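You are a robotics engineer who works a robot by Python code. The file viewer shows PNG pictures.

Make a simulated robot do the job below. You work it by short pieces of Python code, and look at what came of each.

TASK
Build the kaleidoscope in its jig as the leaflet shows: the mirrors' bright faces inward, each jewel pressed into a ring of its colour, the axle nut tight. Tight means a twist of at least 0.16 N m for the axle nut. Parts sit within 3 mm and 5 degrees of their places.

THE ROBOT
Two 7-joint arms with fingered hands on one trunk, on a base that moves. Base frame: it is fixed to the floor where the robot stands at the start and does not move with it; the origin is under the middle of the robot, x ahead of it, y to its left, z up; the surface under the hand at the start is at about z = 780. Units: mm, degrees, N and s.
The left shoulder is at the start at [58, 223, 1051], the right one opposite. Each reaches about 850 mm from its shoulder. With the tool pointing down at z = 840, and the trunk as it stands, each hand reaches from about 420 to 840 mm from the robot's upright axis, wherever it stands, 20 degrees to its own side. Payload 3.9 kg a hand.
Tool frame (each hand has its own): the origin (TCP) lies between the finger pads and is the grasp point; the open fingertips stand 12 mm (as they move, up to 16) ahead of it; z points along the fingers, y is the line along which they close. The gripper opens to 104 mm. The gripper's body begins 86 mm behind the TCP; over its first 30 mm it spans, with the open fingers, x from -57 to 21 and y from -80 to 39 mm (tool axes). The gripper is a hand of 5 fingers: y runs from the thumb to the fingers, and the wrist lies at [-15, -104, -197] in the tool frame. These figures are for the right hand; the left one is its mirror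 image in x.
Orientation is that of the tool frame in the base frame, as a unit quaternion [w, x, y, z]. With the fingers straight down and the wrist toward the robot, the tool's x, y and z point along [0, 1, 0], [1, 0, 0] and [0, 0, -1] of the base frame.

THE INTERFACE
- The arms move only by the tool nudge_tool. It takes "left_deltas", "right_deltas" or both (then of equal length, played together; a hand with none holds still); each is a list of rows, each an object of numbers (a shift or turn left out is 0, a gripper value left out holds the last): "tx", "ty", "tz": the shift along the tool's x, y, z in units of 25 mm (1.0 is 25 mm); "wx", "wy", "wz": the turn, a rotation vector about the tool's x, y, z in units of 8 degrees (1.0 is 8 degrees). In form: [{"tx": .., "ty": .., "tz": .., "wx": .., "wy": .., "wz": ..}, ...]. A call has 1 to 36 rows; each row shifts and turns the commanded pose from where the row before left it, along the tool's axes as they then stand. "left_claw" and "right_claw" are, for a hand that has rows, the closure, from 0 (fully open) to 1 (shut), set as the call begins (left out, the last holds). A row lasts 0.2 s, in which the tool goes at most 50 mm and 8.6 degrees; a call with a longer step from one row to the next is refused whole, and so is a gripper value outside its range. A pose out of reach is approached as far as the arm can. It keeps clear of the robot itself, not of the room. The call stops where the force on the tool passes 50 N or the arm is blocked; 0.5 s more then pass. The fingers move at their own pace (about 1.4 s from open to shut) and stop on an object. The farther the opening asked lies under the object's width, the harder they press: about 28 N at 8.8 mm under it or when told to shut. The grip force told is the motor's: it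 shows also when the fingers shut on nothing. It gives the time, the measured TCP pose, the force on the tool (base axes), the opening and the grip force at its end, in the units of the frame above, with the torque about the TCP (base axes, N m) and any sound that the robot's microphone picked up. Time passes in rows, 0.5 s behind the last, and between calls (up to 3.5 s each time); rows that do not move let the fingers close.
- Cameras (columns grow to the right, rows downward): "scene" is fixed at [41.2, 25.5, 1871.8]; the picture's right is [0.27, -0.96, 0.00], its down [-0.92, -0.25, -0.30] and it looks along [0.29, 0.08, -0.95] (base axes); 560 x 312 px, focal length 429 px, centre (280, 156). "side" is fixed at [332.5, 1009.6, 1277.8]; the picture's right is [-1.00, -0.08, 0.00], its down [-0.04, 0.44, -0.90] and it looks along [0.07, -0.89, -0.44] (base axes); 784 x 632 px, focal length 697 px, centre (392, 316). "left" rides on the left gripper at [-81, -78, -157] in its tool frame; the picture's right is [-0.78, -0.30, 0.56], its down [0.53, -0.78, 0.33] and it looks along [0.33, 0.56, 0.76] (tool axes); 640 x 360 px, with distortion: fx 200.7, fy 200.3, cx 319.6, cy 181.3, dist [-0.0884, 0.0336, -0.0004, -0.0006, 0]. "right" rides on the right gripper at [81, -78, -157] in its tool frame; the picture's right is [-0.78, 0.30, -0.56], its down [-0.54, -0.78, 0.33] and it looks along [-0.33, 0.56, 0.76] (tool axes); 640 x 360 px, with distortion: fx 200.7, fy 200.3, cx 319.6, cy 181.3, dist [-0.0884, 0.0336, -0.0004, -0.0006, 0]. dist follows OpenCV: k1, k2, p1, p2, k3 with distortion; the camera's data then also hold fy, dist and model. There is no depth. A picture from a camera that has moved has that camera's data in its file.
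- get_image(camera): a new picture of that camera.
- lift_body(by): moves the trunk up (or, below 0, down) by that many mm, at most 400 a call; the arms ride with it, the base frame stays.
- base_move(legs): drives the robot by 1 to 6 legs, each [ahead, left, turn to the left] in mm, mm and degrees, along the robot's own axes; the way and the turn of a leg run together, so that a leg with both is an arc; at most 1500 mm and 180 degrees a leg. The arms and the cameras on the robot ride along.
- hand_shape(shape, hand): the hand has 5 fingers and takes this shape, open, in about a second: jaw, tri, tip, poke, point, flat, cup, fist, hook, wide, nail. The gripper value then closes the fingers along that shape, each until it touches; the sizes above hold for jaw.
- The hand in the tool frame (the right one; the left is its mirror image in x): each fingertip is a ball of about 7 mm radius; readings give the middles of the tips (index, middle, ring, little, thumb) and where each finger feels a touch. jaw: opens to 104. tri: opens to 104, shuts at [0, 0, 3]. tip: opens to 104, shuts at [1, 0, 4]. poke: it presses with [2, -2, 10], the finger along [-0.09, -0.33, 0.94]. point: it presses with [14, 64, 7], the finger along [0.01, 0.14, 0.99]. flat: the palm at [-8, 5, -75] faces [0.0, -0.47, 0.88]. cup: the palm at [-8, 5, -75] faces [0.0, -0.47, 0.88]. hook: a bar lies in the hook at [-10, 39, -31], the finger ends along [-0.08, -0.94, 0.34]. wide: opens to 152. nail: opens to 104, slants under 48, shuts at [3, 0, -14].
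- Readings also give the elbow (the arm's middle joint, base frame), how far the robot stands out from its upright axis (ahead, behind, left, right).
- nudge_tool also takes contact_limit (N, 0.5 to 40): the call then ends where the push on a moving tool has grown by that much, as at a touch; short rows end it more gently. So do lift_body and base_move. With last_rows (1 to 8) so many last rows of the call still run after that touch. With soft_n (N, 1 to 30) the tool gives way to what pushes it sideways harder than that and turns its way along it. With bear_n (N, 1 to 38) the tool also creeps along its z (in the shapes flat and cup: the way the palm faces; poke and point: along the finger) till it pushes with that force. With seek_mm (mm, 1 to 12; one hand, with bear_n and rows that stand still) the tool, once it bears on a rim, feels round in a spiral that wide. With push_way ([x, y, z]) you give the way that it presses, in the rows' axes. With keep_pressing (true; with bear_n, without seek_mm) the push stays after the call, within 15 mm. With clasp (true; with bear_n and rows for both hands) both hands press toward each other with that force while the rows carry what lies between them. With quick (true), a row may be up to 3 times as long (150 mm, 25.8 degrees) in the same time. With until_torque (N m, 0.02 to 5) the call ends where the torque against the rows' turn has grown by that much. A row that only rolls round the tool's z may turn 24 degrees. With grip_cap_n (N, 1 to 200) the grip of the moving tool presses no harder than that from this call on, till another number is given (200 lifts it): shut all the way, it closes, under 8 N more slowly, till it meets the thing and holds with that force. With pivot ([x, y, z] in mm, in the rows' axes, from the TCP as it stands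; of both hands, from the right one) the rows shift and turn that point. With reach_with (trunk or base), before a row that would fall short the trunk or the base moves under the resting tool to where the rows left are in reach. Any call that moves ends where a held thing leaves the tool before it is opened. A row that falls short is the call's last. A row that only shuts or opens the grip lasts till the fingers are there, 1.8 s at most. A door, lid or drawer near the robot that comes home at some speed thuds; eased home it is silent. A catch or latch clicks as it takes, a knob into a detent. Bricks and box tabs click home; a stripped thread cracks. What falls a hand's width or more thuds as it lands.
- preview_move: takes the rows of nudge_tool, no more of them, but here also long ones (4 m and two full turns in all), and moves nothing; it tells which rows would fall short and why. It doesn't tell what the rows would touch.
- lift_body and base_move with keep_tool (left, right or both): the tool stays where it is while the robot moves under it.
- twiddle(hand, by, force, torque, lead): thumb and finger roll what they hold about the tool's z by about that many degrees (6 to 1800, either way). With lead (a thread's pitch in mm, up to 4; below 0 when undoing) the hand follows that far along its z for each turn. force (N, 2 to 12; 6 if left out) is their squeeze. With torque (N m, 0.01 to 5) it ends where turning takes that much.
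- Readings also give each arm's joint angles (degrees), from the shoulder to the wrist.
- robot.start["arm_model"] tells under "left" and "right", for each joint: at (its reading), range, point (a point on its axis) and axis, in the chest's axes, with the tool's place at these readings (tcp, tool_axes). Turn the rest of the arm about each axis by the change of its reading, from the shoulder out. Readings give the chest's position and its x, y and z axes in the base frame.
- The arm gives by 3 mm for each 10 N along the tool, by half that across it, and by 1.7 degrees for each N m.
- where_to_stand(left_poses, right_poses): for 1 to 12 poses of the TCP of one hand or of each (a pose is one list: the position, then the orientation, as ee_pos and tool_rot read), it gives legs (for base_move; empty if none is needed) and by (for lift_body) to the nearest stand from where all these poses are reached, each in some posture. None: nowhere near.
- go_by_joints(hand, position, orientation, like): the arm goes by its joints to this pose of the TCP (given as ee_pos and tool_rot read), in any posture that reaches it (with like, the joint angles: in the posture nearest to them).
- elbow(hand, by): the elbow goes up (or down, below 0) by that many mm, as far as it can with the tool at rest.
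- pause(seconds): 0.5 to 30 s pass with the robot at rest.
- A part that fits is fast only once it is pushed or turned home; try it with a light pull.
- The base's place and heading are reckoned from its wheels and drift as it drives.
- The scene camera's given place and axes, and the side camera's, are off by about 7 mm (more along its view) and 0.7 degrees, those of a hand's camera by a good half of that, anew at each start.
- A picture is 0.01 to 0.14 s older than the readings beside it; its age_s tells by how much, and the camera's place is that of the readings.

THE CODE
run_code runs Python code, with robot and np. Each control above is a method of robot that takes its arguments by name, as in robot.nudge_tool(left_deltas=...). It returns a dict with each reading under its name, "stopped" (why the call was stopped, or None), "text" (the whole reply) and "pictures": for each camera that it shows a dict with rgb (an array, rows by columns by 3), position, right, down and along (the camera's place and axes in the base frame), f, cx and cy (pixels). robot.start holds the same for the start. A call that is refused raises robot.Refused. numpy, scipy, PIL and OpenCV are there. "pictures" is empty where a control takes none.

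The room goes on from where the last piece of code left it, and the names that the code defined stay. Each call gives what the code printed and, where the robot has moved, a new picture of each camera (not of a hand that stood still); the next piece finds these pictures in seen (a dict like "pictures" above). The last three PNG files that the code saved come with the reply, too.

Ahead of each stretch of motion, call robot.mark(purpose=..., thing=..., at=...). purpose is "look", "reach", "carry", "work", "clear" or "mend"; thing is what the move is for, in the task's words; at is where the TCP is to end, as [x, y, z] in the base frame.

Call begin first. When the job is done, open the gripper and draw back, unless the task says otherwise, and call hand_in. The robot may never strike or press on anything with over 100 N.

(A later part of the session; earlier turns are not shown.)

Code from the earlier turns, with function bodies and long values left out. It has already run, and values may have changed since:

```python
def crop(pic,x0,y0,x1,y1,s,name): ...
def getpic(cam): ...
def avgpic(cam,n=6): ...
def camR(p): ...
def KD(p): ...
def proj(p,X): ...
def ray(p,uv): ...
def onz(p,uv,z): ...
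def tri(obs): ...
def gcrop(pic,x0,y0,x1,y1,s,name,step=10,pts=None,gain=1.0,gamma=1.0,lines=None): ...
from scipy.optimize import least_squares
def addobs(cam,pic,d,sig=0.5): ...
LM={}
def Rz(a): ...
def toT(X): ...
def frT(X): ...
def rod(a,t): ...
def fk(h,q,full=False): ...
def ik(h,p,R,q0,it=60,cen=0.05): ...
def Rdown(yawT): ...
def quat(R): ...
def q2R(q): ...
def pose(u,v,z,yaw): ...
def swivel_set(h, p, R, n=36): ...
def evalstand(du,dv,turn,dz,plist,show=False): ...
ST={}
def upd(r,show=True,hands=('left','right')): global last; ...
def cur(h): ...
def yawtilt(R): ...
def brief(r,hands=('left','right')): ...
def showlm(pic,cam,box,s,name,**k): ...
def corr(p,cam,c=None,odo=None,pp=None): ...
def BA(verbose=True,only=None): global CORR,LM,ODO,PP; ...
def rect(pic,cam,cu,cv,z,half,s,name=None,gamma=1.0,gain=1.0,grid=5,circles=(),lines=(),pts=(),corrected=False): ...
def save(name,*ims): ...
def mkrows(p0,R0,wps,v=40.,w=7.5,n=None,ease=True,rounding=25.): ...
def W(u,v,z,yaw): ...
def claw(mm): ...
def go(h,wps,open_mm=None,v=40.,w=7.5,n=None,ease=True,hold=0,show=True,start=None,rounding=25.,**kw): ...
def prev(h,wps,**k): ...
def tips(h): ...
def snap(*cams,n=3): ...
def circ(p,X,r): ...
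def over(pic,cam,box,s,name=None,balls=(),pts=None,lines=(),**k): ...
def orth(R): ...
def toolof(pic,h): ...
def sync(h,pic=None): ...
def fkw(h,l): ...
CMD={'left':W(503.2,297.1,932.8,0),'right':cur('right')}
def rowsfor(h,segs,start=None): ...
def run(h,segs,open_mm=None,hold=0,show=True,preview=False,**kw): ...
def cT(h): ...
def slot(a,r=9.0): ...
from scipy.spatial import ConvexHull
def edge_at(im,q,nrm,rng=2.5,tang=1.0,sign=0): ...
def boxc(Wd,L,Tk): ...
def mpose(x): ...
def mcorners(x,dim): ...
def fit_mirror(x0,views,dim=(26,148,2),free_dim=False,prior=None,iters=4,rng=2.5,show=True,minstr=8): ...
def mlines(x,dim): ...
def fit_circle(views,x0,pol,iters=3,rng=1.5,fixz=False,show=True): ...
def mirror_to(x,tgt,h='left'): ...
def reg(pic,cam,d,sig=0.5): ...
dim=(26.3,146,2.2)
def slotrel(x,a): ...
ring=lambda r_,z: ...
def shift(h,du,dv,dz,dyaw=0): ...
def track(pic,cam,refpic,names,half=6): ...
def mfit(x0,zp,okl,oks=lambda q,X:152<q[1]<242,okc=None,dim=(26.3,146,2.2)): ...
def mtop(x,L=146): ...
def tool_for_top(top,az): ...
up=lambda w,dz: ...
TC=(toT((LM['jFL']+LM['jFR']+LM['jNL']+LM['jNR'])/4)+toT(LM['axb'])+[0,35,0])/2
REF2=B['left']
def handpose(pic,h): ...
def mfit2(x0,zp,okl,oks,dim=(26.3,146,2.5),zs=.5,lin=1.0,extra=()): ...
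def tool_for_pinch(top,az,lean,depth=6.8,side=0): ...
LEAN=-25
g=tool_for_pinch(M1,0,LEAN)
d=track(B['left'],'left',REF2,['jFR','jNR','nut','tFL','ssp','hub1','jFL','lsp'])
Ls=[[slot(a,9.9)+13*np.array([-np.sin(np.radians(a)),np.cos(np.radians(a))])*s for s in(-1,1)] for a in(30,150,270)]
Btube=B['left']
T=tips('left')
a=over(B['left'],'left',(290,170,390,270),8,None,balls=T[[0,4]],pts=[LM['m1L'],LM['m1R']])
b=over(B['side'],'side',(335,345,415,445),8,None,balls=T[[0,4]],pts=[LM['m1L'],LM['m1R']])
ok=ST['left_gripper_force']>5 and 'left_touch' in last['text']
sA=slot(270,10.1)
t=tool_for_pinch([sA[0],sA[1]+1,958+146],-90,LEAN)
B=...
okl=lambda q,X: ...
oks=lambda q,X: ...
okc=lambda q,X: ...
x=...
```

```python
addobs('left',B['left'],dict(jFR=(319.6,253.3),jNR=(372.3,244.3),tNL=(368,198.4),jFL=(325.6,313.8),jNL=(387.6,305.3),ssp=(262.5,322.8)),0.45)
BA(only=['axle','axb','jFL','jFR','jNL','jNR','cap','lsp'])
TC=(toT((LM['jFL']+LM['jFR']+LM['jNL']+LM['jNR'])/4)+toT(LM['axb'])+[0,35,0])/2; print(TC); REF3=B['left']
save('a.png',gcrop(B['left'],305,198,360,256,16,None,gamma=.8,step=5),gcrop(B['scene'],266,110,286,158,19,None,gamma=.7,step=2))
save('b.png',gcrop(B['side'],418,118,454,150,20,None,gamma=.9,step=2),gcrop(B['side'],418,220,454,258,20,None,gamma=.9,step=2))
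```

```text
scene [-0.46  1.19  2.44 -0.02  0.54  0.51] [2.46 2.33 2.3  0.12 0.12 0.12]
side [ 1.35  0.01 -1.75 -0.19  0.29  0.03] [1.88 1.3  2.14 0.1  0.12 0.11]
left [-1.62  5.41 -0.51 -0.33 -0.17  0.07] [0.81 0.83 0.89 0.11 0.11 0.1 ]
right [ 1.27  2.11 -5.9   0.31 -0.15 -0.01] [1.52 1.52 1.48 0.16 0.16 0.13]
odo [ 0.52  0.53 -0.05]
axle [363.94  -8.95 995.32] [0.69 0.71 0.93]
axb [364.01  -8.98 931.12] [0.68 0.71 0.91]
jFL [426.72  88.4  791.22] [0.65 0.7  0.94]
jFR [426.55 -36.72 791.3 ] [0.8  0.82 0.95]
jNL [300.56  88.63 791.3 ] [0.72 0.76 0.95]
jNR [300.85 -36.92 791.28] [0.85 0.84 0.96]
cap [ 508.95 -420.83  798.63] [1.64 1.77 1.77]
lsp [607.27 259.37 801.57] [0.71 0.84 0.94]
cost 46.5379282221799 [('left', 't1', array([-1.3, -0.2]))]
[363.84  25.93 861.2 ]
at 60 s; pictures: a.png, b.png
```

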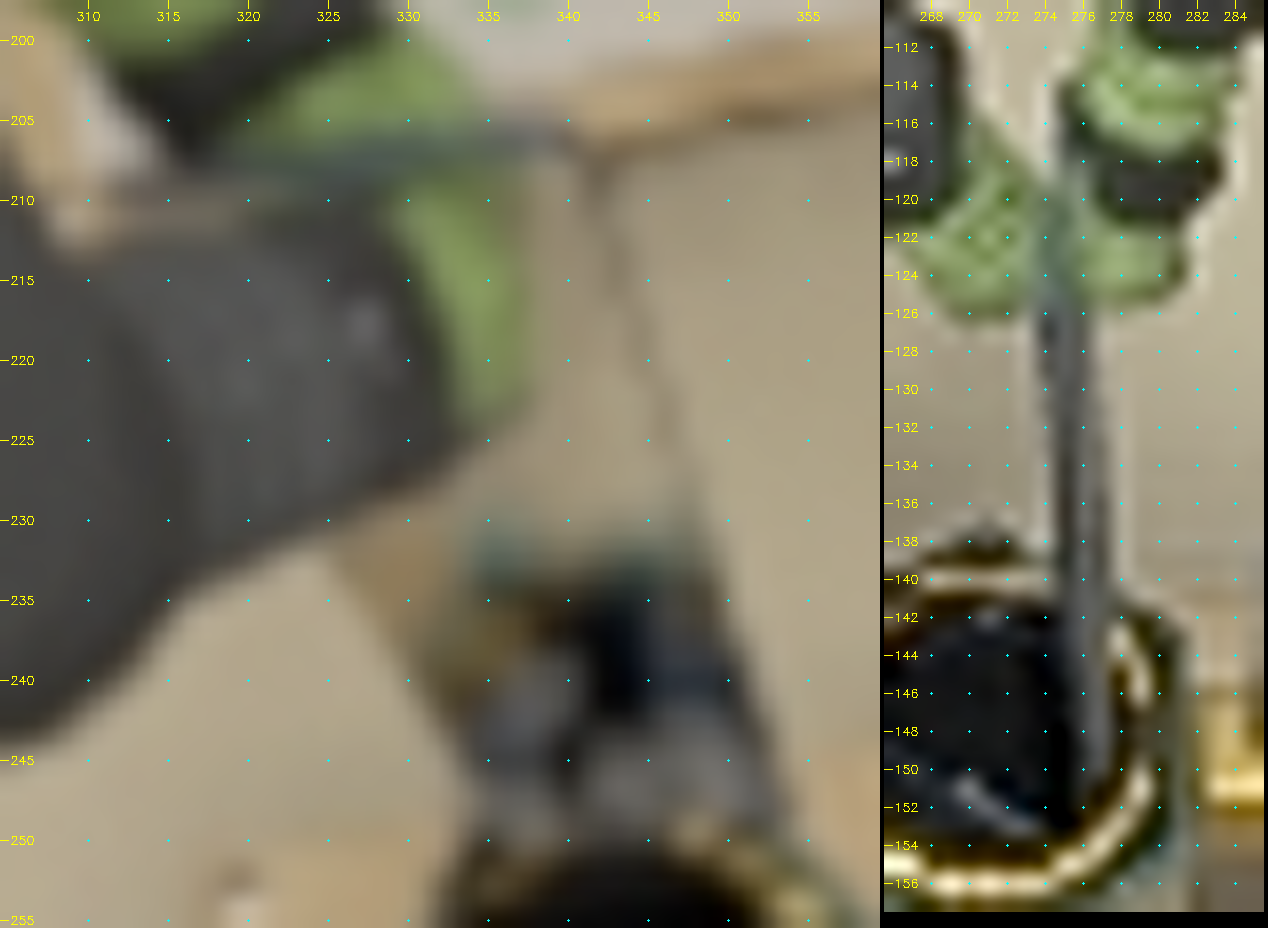

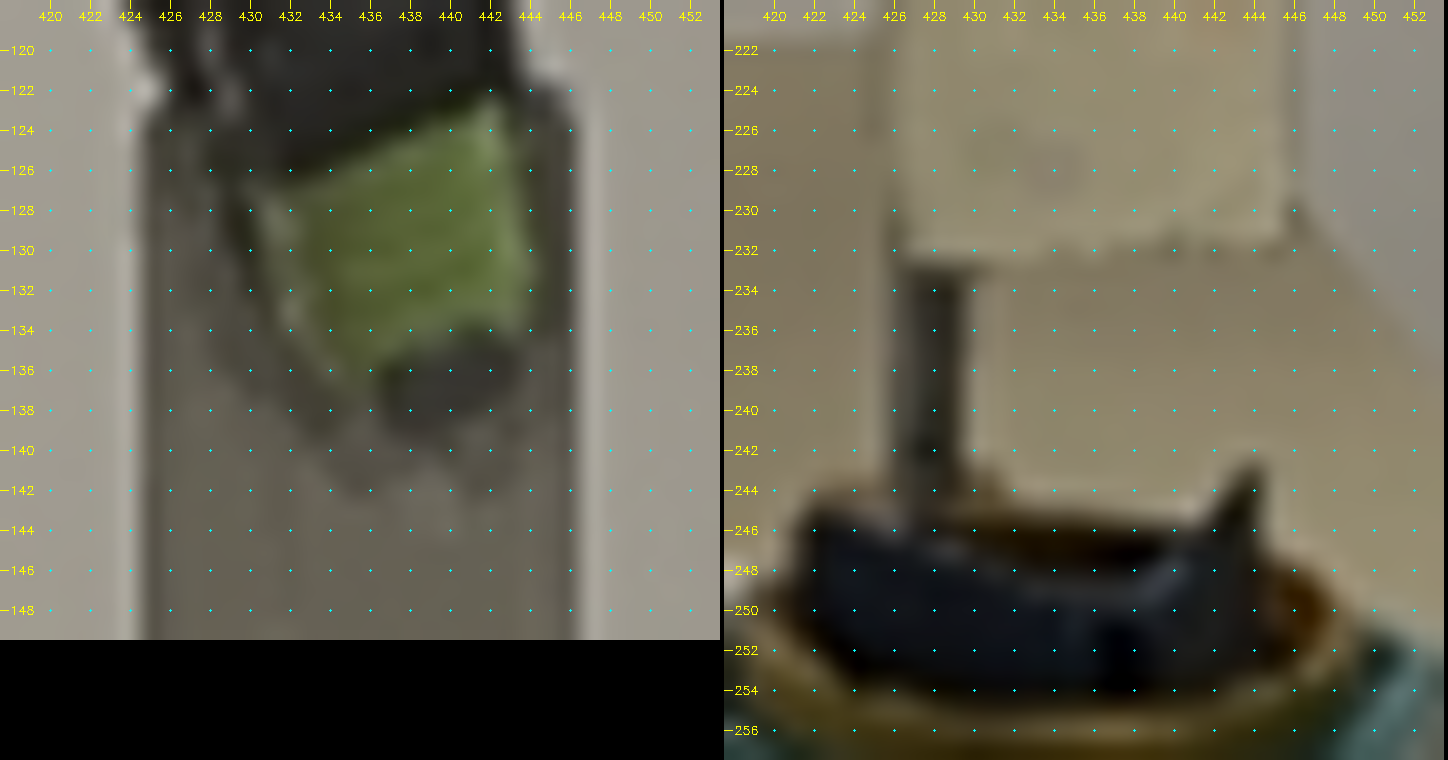

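```python
def sil_dist(p,C,q):
    uv=proj(p,C); H=ConvexHull(uv); return (H.equations[:,:2]@q+H.equations[:,2]).max()
def manfit(x0,sil,lines=(),dim=(28,146,2),prior=None):
    def res(y):
        C=mcorners(y[:6],(y[6],dim[1],dim[2])); pm,Rm=mpose(y); r=[]
        for cam,q,s in sil: r.append(sil_dist(corr(B[cam],cam),C,np.array(q))/s)
        for cam,(a,b),q,s in lines:
            uv=proj(corr(B[cam],cam),[pm+Rm@a,pm+Rm@b]); d=uv[1]-uv[0]; d/=np.linalg.norm(d); e=np.array(q)-uv[0]; r.append((d[0]*e[1]-d[1]*e[0])/s)
        r.append((y[6]-dim[0])/.3)
        if prior: r+=list(prior(y))
        return np.array(r)
    s=least_squares(res,np.r_[x0,dim[0]],loss='soft_l1'); print(s.x,np.sqrt(np.diag(np.linalg.pinv(s.jac.T@s.jac))),'\n',np.round(s.fun,1)); return s.x[:6]
topl=(np.array([-14,0,146.]),np.array([14,0,146.]))
sil=[('side',q,.3) for q in[(424.6,130),(424.7,148),(446.5,130),(446.5,148),(427.5,232.8),(444.5,231.8),(425.7,228),(446.4,228)]]+\
    [('scene',q,.25) for q in[(276.6,127),(277.7,138),(273.2,127.5),(274.5,138),(275.6,148)]]+\
    [('left',q,.5) for q in[(342.5,212),(346.5,225),(353.2,246),(325,233),(332.4,245)]]
x=manfit([358.3,12.5,958.6,-95,1.3,-1.85],sil,[('left',topl,q,.4) for q in[(315,209.2),(338,206)]]); slotrel(x,270); slotrel(mtop(x),270)
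dim=(28,146,2)
save('b.png',over(B['left'],'left',(305,195,370,280),10,None,lines=mlines(x,dim),gamma=.6),over(B['side'],'side',(405,110,465,275),5,None,lines=mlines(x,dim),gamma=.7),over(B['scene'],'scene',(255,110,295,165),14,None,lines=mlines(x,dim),gamma=.6,step=5))
```

```text
[358.07  11.77 957.59 -95.07   1.98  -2.22  27.98] [0.37 0.48 0.34 0.93 0.23 0.19 0.22] 
 [-0.3  0.  -0.2  0.  -0.1  0.5 -0.4  0.8 -0.2  0.6  1.  -0.1 -0.6  0.3 -0.5 -1.4  0.2  1.  -0.1 -0.6 -0.1]
radial 14.17 along -5.77 z 957.6
radial 9.64 along 0.31 z 1103.4
at 60 s; pictures: b.png
```

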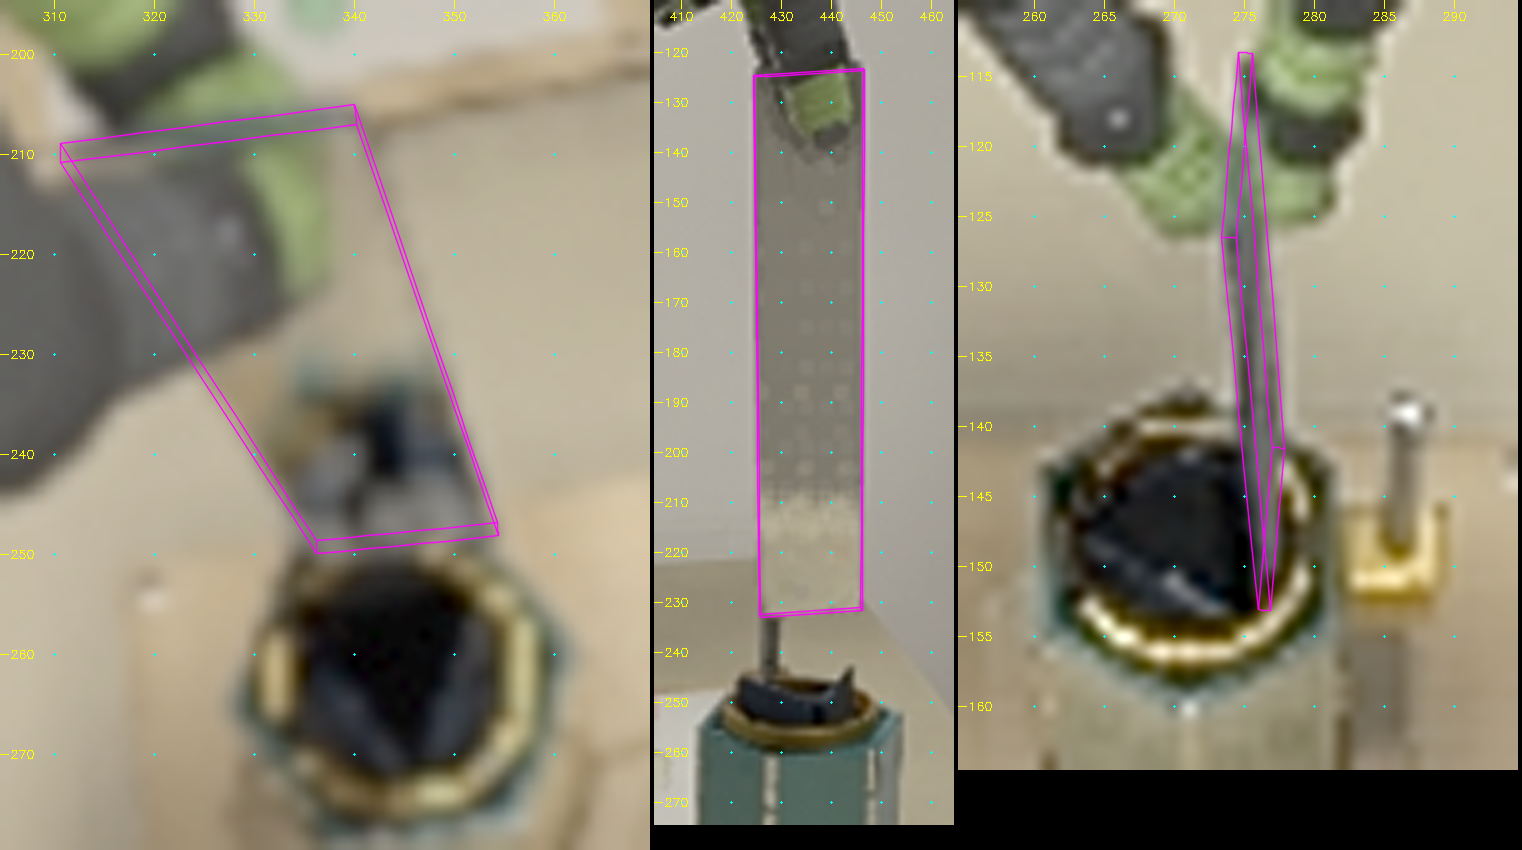

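```python
sA=slot(270,10.1); tg=[sA[0],sA[1],946,-90,0,0]
w1=mirror_to(x,[sA[0],sA[1],953,-90,0,0]); w2=mirror_to(x,tg)
run('left',[([w1,w2],dict(n=4))],hold=1)
B=snap('side','left','scene')
d=track(B['left'],'left',REF3,['jFR','jNR','jFL','jNL','ssp','tNL']); print(d.keys()); reg(B['left'],'left',d,0.3)
save('a.png',over(B['left'],'left',(305,198,370,280),13,None,lines=mlines(tg,dim)+[ring(19.7,935)],gamma=.7,step=5),over(B['scene'],'scene',(260,112,290,160),22,None,lines=mlines(tg,dim)+[ring(19.7,935)],gamma=.7,step=2))
save('b.png',over(B['side'],'side',(418,126,454,158),20,None,gamma=.9,step=2,lines=mlines(tg,dim)),over(B['side'],'side',(418,224,454,262),20,None,gamma=.8,step=2,lines=mlines(tg,dim)))
save('c.png',gcrop(B['left'],305,198,370,280,13,None,gamma=.7,step=5),gcrop(B['scene'],260,112,290,160,22,None,gamma=.7,step=2))
```

```text
t 61.1 stopped: None
  left T [ 367.36   16.83 1088.3 ] yaw -74.4 tilt [-20.16  -7.72] F [-0.73 -0.01 -0.2 ] M [-0.04, 0.02, 0.01] open 0.0 grip 9.9
     q [123.4, 43.5, -100.1, 95.7, 136.3, -60.3, -5.6] elbowT [ 288.  419. 1218.]
  > left_touch: [[-3.5, 0.5, 3.8], -, -, -, [-3.2, -1.9, 3.8]]
  > left joints allow a turn about the tool's z of: [90.0, -170.0]
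   err T [ 1.61 -0.05  0.64] rot [-0.08  0.24  0.08] rows 5
dict_keys(['jNR', 'jNL', 'ssp'])
reg [-0.06 -0.11 -0.16 -0.   -0.03 -0.04] res 0.28299509367036535
at 61 s; pictures: scene, left, side, a.png, b.png, c.png
```

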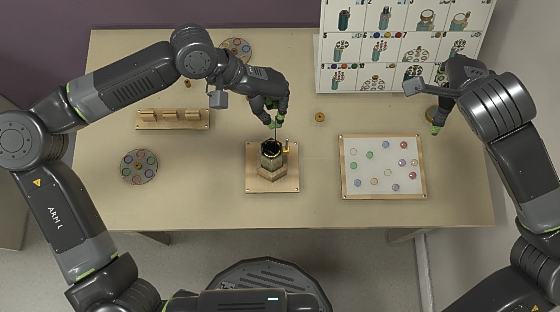

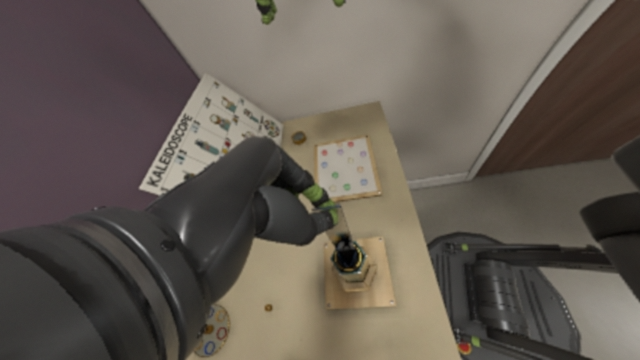

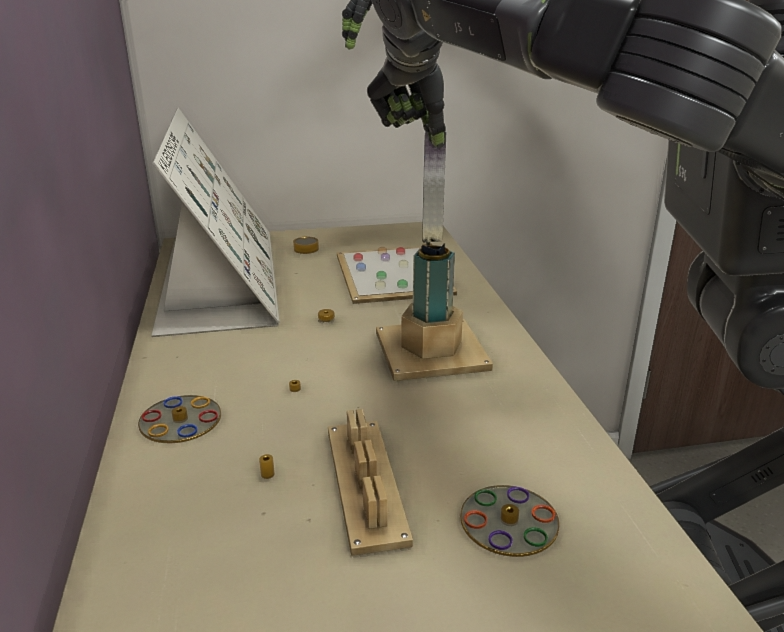

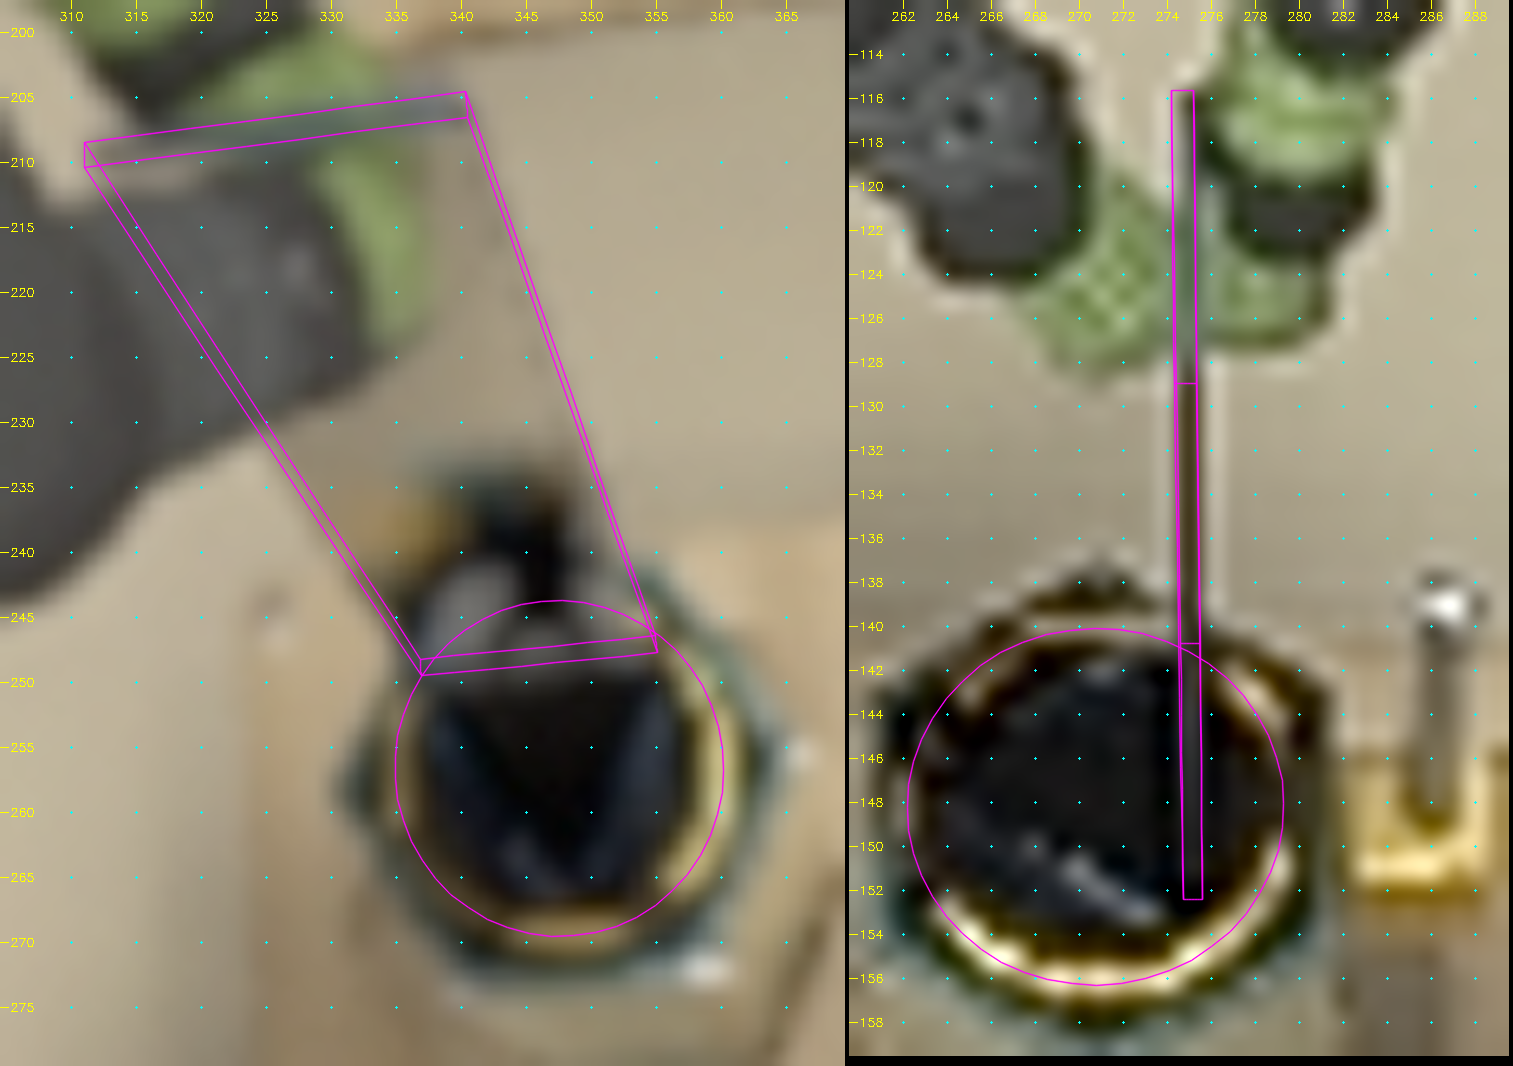

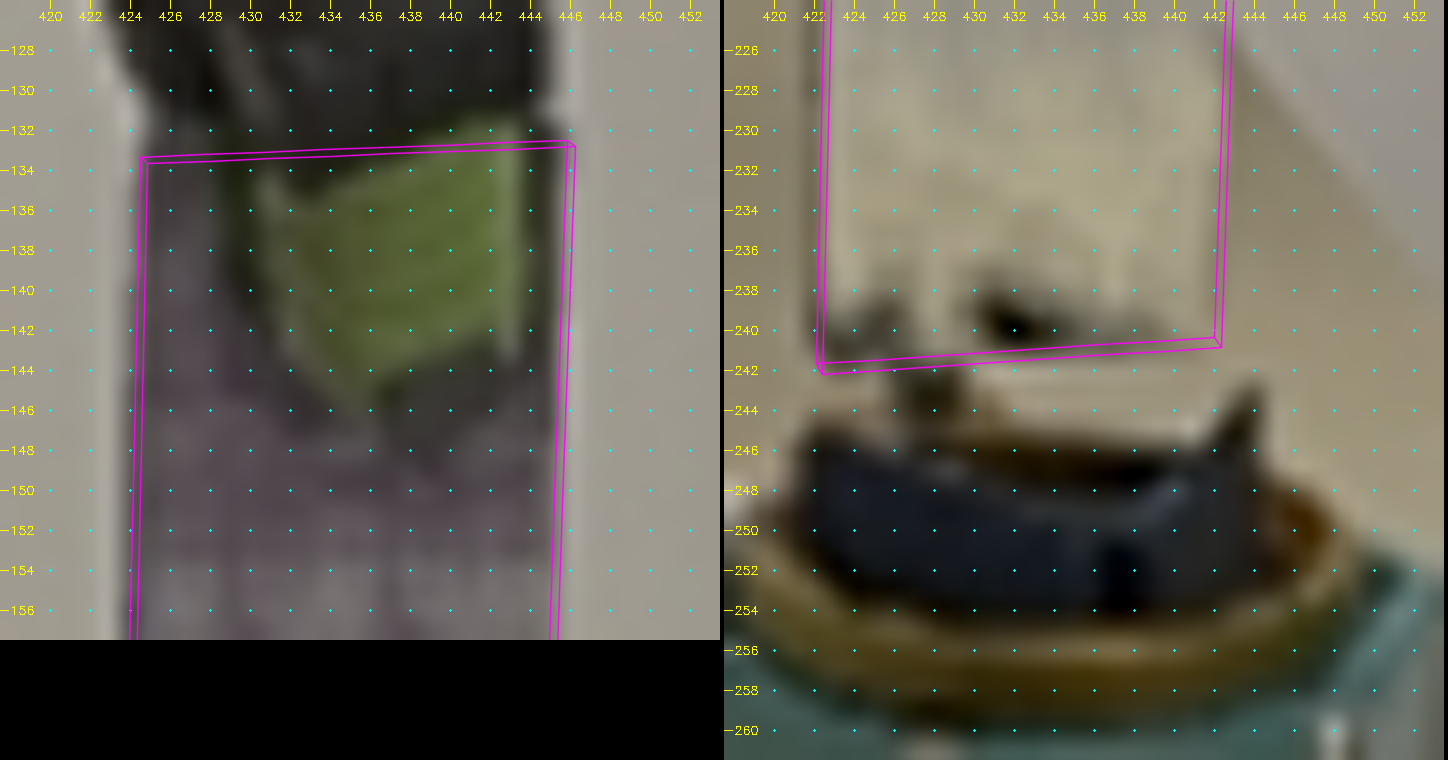

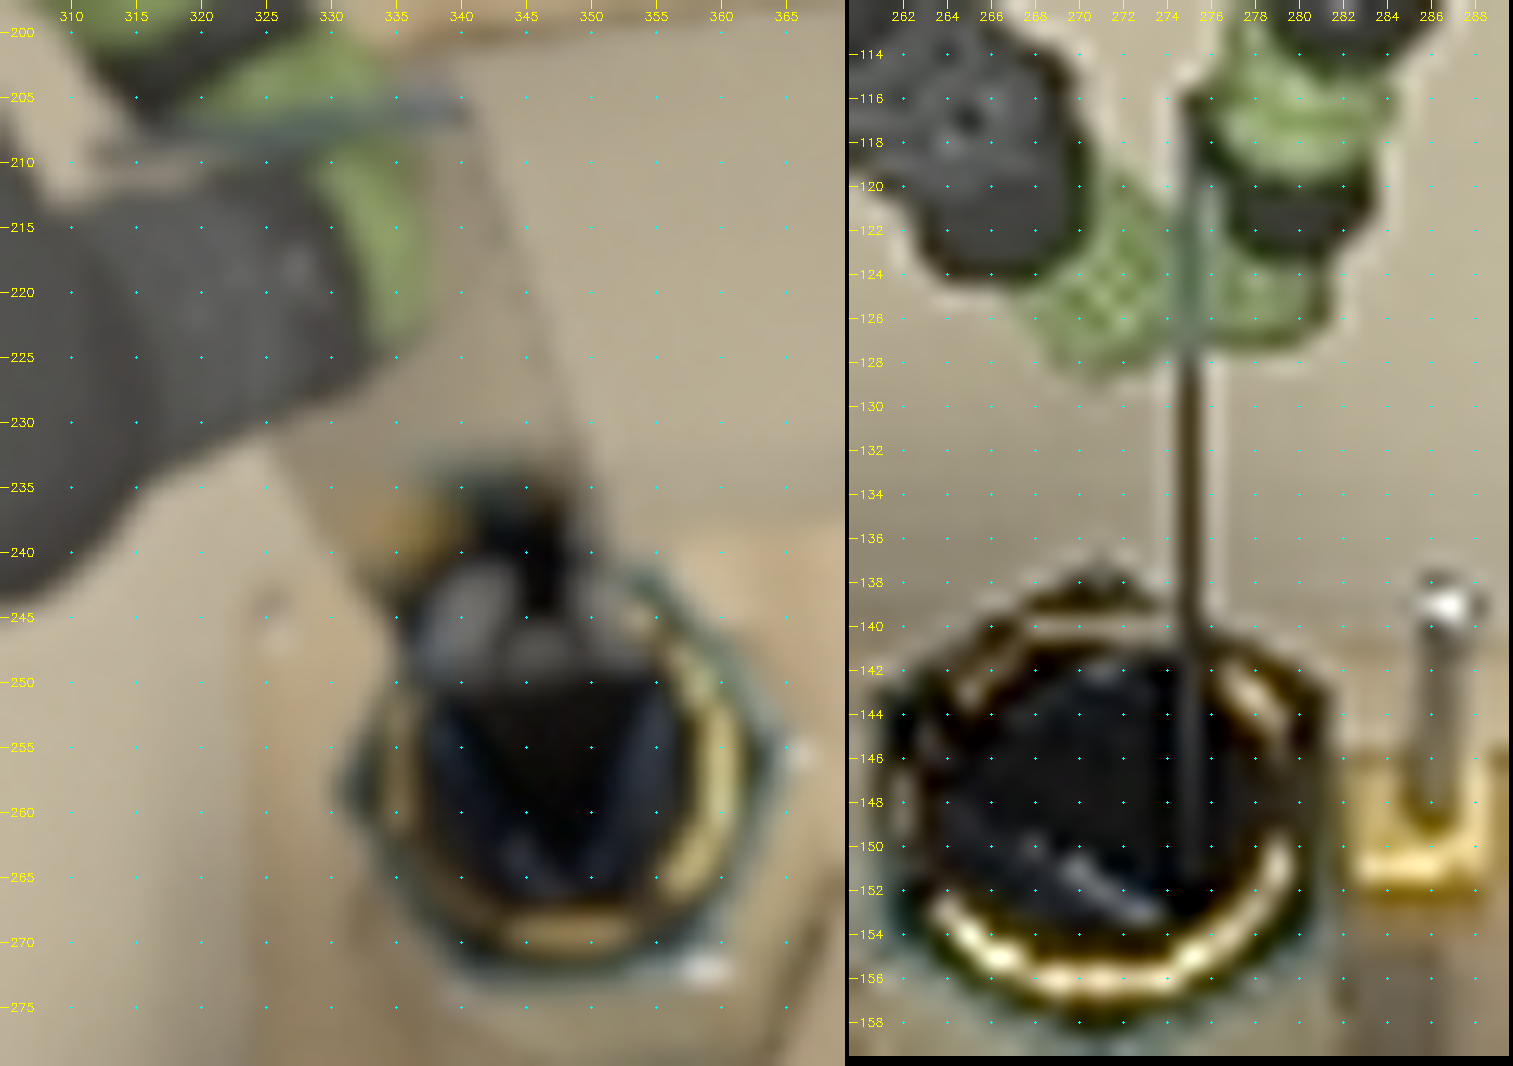

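```python
robot.mark(purpose='work',thing='mirror',at=list(frT([366,17,956])))
run('left',[([shift('left',-0.7,-0.5,-1.5)],dict(n=1)),([shift('left',-0.7,-0.5,-25)],dict(n=16,ease=False))],hold=2,contact_limit=2)
B=snap('side','left','scene')
d=track(B['left'],'left',REF3,['jFR','jNR','jFL','jNL','ssp','tNL']); reg(B['left'],'left',d,0.3) if d else None
tg=[sA[0],sA[1],921,-90,0,0]
save('a.png',over(B['left'],'left',(305,198,370,280),11,None,lines=mlines(tg,dim)+[ring(19.7,935)],gamma=.7,step=5),over(B['scene'],'scene',(260,112,290,160),18,None,lines=mlines(tg,dim)+[ring(19.7,935)],gamma=.7,step=2),over(B['side'],'side',(410,130,460,265),7,None,lines=mlines(tg,dim),gamma=.7))
```

```text
t 63.9 stopped: stopped in row 12 (left hand): the force on the tool changed by as much as was asked; the commanded pose now lies on the row's line, as far along as the tool got
  left T [ 366.37   17.   1072.8 ] yaw -74.5 tilt [-20.26  -7.79] F [ 0.04 -0.22  1.  ] M [-0.03, 0.0, -0.01] open 0.0 grip 9.6
     q [121.8, 44.0, -100.3, 97.0, 135.0, -58.9, -5.7] elbowT [ 291.  418. 1210.]
  > left_touch: [[-3.4, 0.3, 4.4], -, -, -, [-3.7, -1.8, 4.8]]
  > left joints allow a turn about the tool's z of: [90.0, -170.0]
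  > stopped in row 12 (left hand): the force on the tool changed by as much as was asked; the commanded pose now lies on the row's line, as far along as the tool got
   err T [ 1.31  0.62 10.14] rot [-0.13  0.12  0.23] rows 19
reg [-0.31 -0.16 -0.28  0.01 -0.05 -0.01] res 0.46823876155940525
at 64 s; pictures: scene, left, side, a.png
```

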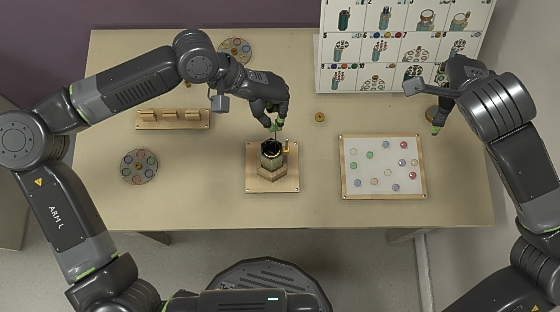

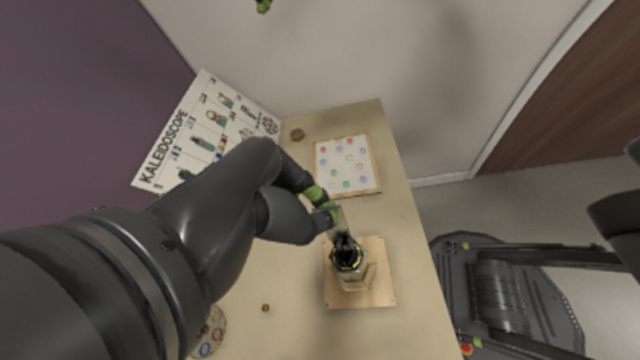

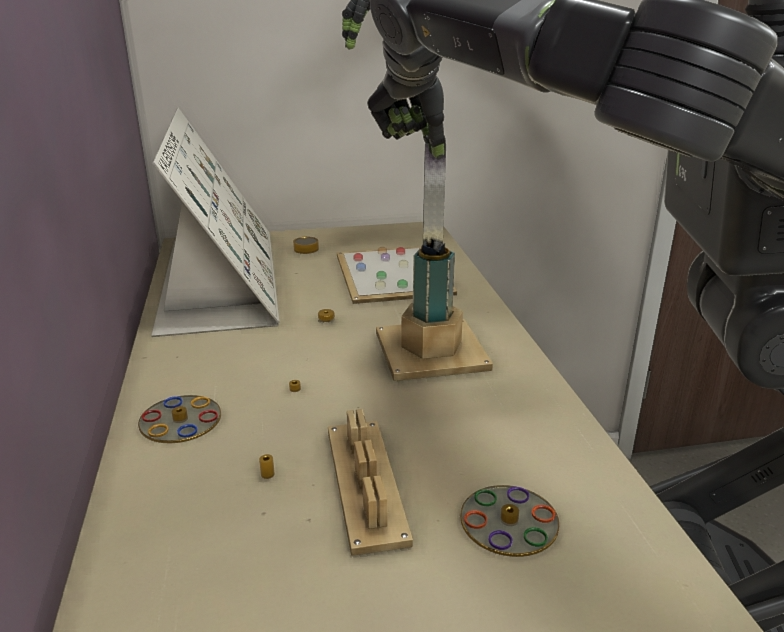

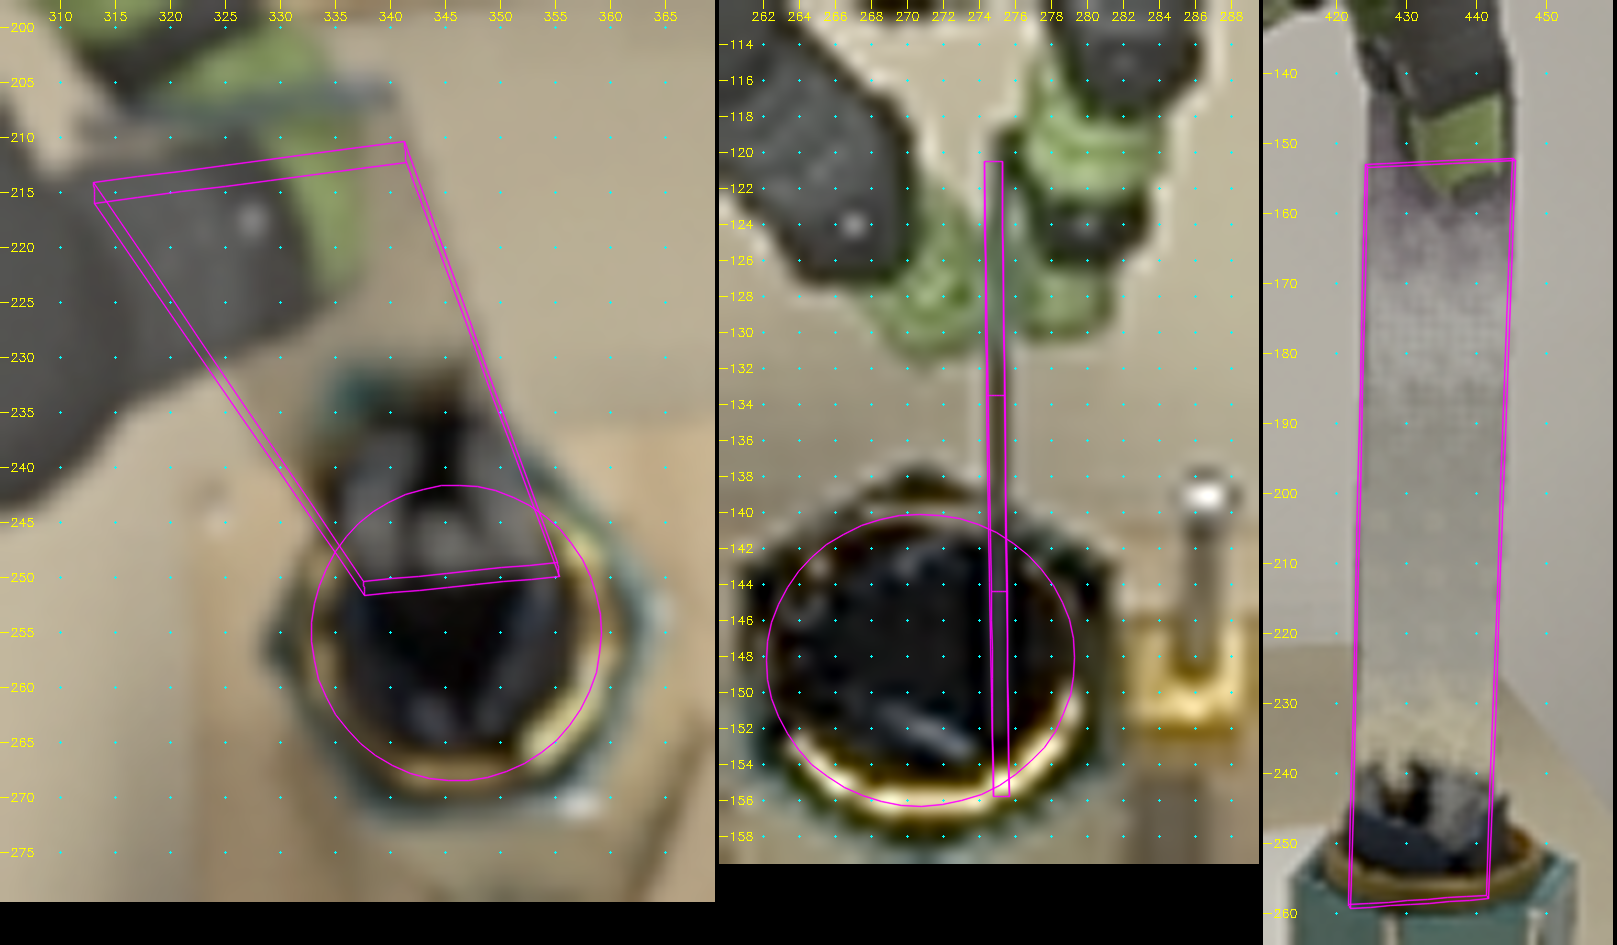

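```python
print(last['text'].split('left_opening')[0])
ims=[rect(B['left'],'left',TC[0],TC[1],931,26,14,gamma=.55,gain=1.2,lines=[[slot(270,r_)+np.array([s*14,0]) for s in(-1,1)] for r_ in(9.1,)]),
     rect(B['left'],'left',TC[0],TC[1],935,26,14,gamma=.55,gain=1.2,circles=[(TC[0],TC[1],19.7)])]
save('a.png',*ims)
im=B['scene']['f32'].mean(2)
np.set_printoptions(precision=0,linewidth=200)
print(np.arange(260,283)); 
for y in range(130,156,1): print(y,im[y,260:283])
np.set_printoptions(precision=2)
pcn=corr(B['scene'],'scene')
for z,u in[(1060,350),(1000,350),(945,350),(1000,378)]: print(z,u,proj(pcn,frT([u,TC[1]-10.1,z])))
print(proj(pcn,frT([[TC[0],TC[1]+19.7,935],[TC[0],TC[1]-19.7,935],[TC[0],TC[1],935]])))
# earlier close view of the empty slot
save('b.png',rect(Btube,'left',TC[0],TC[1],931,26,14,gamma=.6,lines=[[slot(270,r_)+np.array([s*14,0]) for s in(-1,1)] for r_ in(11.1,)]),rect(Btube,'left',TC[0],TC[1],943.5,26,14,gamma=.6,lines=[[slot(a,10.1)+14*np.array([-np.sin(np.radians(a)),np.cos(np.radians(a))])*s for s in(-1,1)] for a in(30,150,270)]))
```

```text
t: 63.9
left_ee_pos: [348.6, 114.0, 1072.8]
left_tool_rot: [0.07, 0.947, 0.258, -0.18]
left_wrist_force: [0.1, -0.2, 1.0]
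left_moment: [-0.03, 0.0, -0.01]

[260 261 262 263 264 265 266 267 268 269 270 271 272 273 274 275 276 277 278 279 280 281 282]
130 [128. 127. 127. 124. 122. 120. 121. 121. 126.  77. 100.  93.  85.  72.  72.  68.  87.  48.  65.  58.  75. 110. 148.]
131 [126. 124. 123. 125. 121. 122. 120. 119. 119.  96.  70.  69.  60.  66.  94.  50. 132. 116. 122. 131. 137. 135. 144.]
132 [121. 119. 115. 117. 118. 116. 117. 116. 115. 118. 104.  87. 122. 123. 133.  38. 121. 125. 124. 124. 126. 129. 138.]
133 [118. 116. 114. 116. 116. 114. 114. 115. 113. 113. 113. 117. 115. 117. 132.  32. 117. 125. 124. 123. 123. 129. 135.]
134 [108. 108. 107. 108. 111. 109. 108. 110. 111. 111. 109. 114. 111. 113. 131.  33. 118. 122. 121. 120. 122. 128. 130.]
135 [107. 106. 107. 107. 107. 108. 105. 107. 109. 112. 110. 112. 111. 116. 130.  33. 115. 123. 121. 123. 125. 126. 129.]
136 [103. 103. 102. 101. 103. 102. 100. 103. 107. 112. 114. 116. 115. 115. 130.  34. 113. 119. 117. 119. 122. 125. 127.]
137 [100. 100.  99.  98.  99. 100.  99. 104. 113. 120. 116. 101. 127. 121. 132.  35. 112. 117. 116. 118. 120. 124. 124.]
138 [100.  99. 100.  98. 100. 102. 105. 109. 126.  78.  26.  27.  57. 121. 142.  39. 115. 117. 116. 117. 120. 126. 126.]
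139 [ 89.  87.  91.  90.  97. 100. 116.  85.  31.  26.  11.  12.  15.  28.  62.  40. 118. 117. 115. 110. 113. 112. 116.]
140 [ 89.  88.  92.  96. 102.  81.  52.  29.  87.  72.  67.  88.  99.  92.  84.  43.  56. 115. 124. 121. 120. 115. 119.]
141 [ 94.  93. 103. 113.  64.  52.  27.  26.  10.   5.   5.  19.  50.  50.  62.  20.  47.  48.  67. 121. 131. 122. 106.]
142 [110. 127.  80.  31.  27.  35.   7.   2.   6.   8.  32.  40.  29.   5.   4.  28.   8.  17.  42.  30.  62. 131. 127.]
143 [ 91.  40.  25.   8.   9.  84.  13.   4.  11.  22.  51.  10.  12.  12.   1.  30.   5.  58.   8.   2.  23.  33. 103.]
144 [103.  28.   0.  11.   7.  17.   7.  15.  15.   4.  11.   7.   7.   4.   1.  35.   0.   7.  25.  17.   0.  31. 132.]
145 [108.  31.   0.  27.  11.  36.   1.   5.   9.   5.   7.   7.  10.   3.   0.  28.   1.   7.   6.  41.   1.  31. 140.]
146 [107.  29.   6.  19.  35.  19.   5.  10.   7.   5.   9.   5.   7.   4.   1.  28.   0.   6.   7.  25.  14.  23.  78.]
147 [99. 26. 40.  2.  2.  3.  5.  7.  8.  7.  8.  8.  9.  4.  0. 24.  0.  7.  6. 15. 23. 26. 74.]
148 [94. 30. 39.  5. 18.  4.  5.  6.  7.  8.  9.  8. 10.  5.  0. 23.  2. 10.  9. 15. 23. 28. 59.]
149 [92. 46. 40. 10.  4.  3.  0.  6.  9.  8.  8.  9.  8.  4.  0. 23.  1.  3.  6. 19. 19. 32. 59.]
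150 [82. 56. 29.  3.  2.  7.  9. 19.  9.  6.  6.  8.  5.  7.  2. 19.  2.  4. 11. 97. 23. 34. 54.]
151 [ 97.  59.  35.  12.   8.   1.   1.  16.  15.  35.  32.  10.   3.   6.   1.  19.   2.   2.  30. 177.  28.  43.  70.]
152 [100.  66.  15.   0.  39.  16.  14.   8.  11.  19.  48.  80.  53.  11.   0.  14.   1.  20.  83.  80.  11.  44.  48.]
153 [ 97.  69.  14.  25. 144.  50.  15.  21.  18.   8.  10.  18.  54.  70.   9.   1.  19. 129. 221.  41.   9.  48.  55.]
154 [ 90.  81.  27.  18.  42. 201.  58.  23.  17.  11.   5.   0.   4.  17.  15.  43.  77. 224.  56.  10.  25.  44.  69.]
155 [ 99.  87.  85.  60.  13.  65. 240. 135.  32.  44.  32.  29.  27.  28.  54. 236. 204.  62.  12.  45.  73.  81.  78.]
1060 350 [[274.88 134.63]]
1000 350 [[275.02 144.45]]
945 350 [[275.13 152.44]]
1000 378 [[274.9  132.25]]
[[262.15 148.21]
 [279.27 148.04]
 [270.71 148.12]]
at 64 s; pictures: a.png, b.png
```

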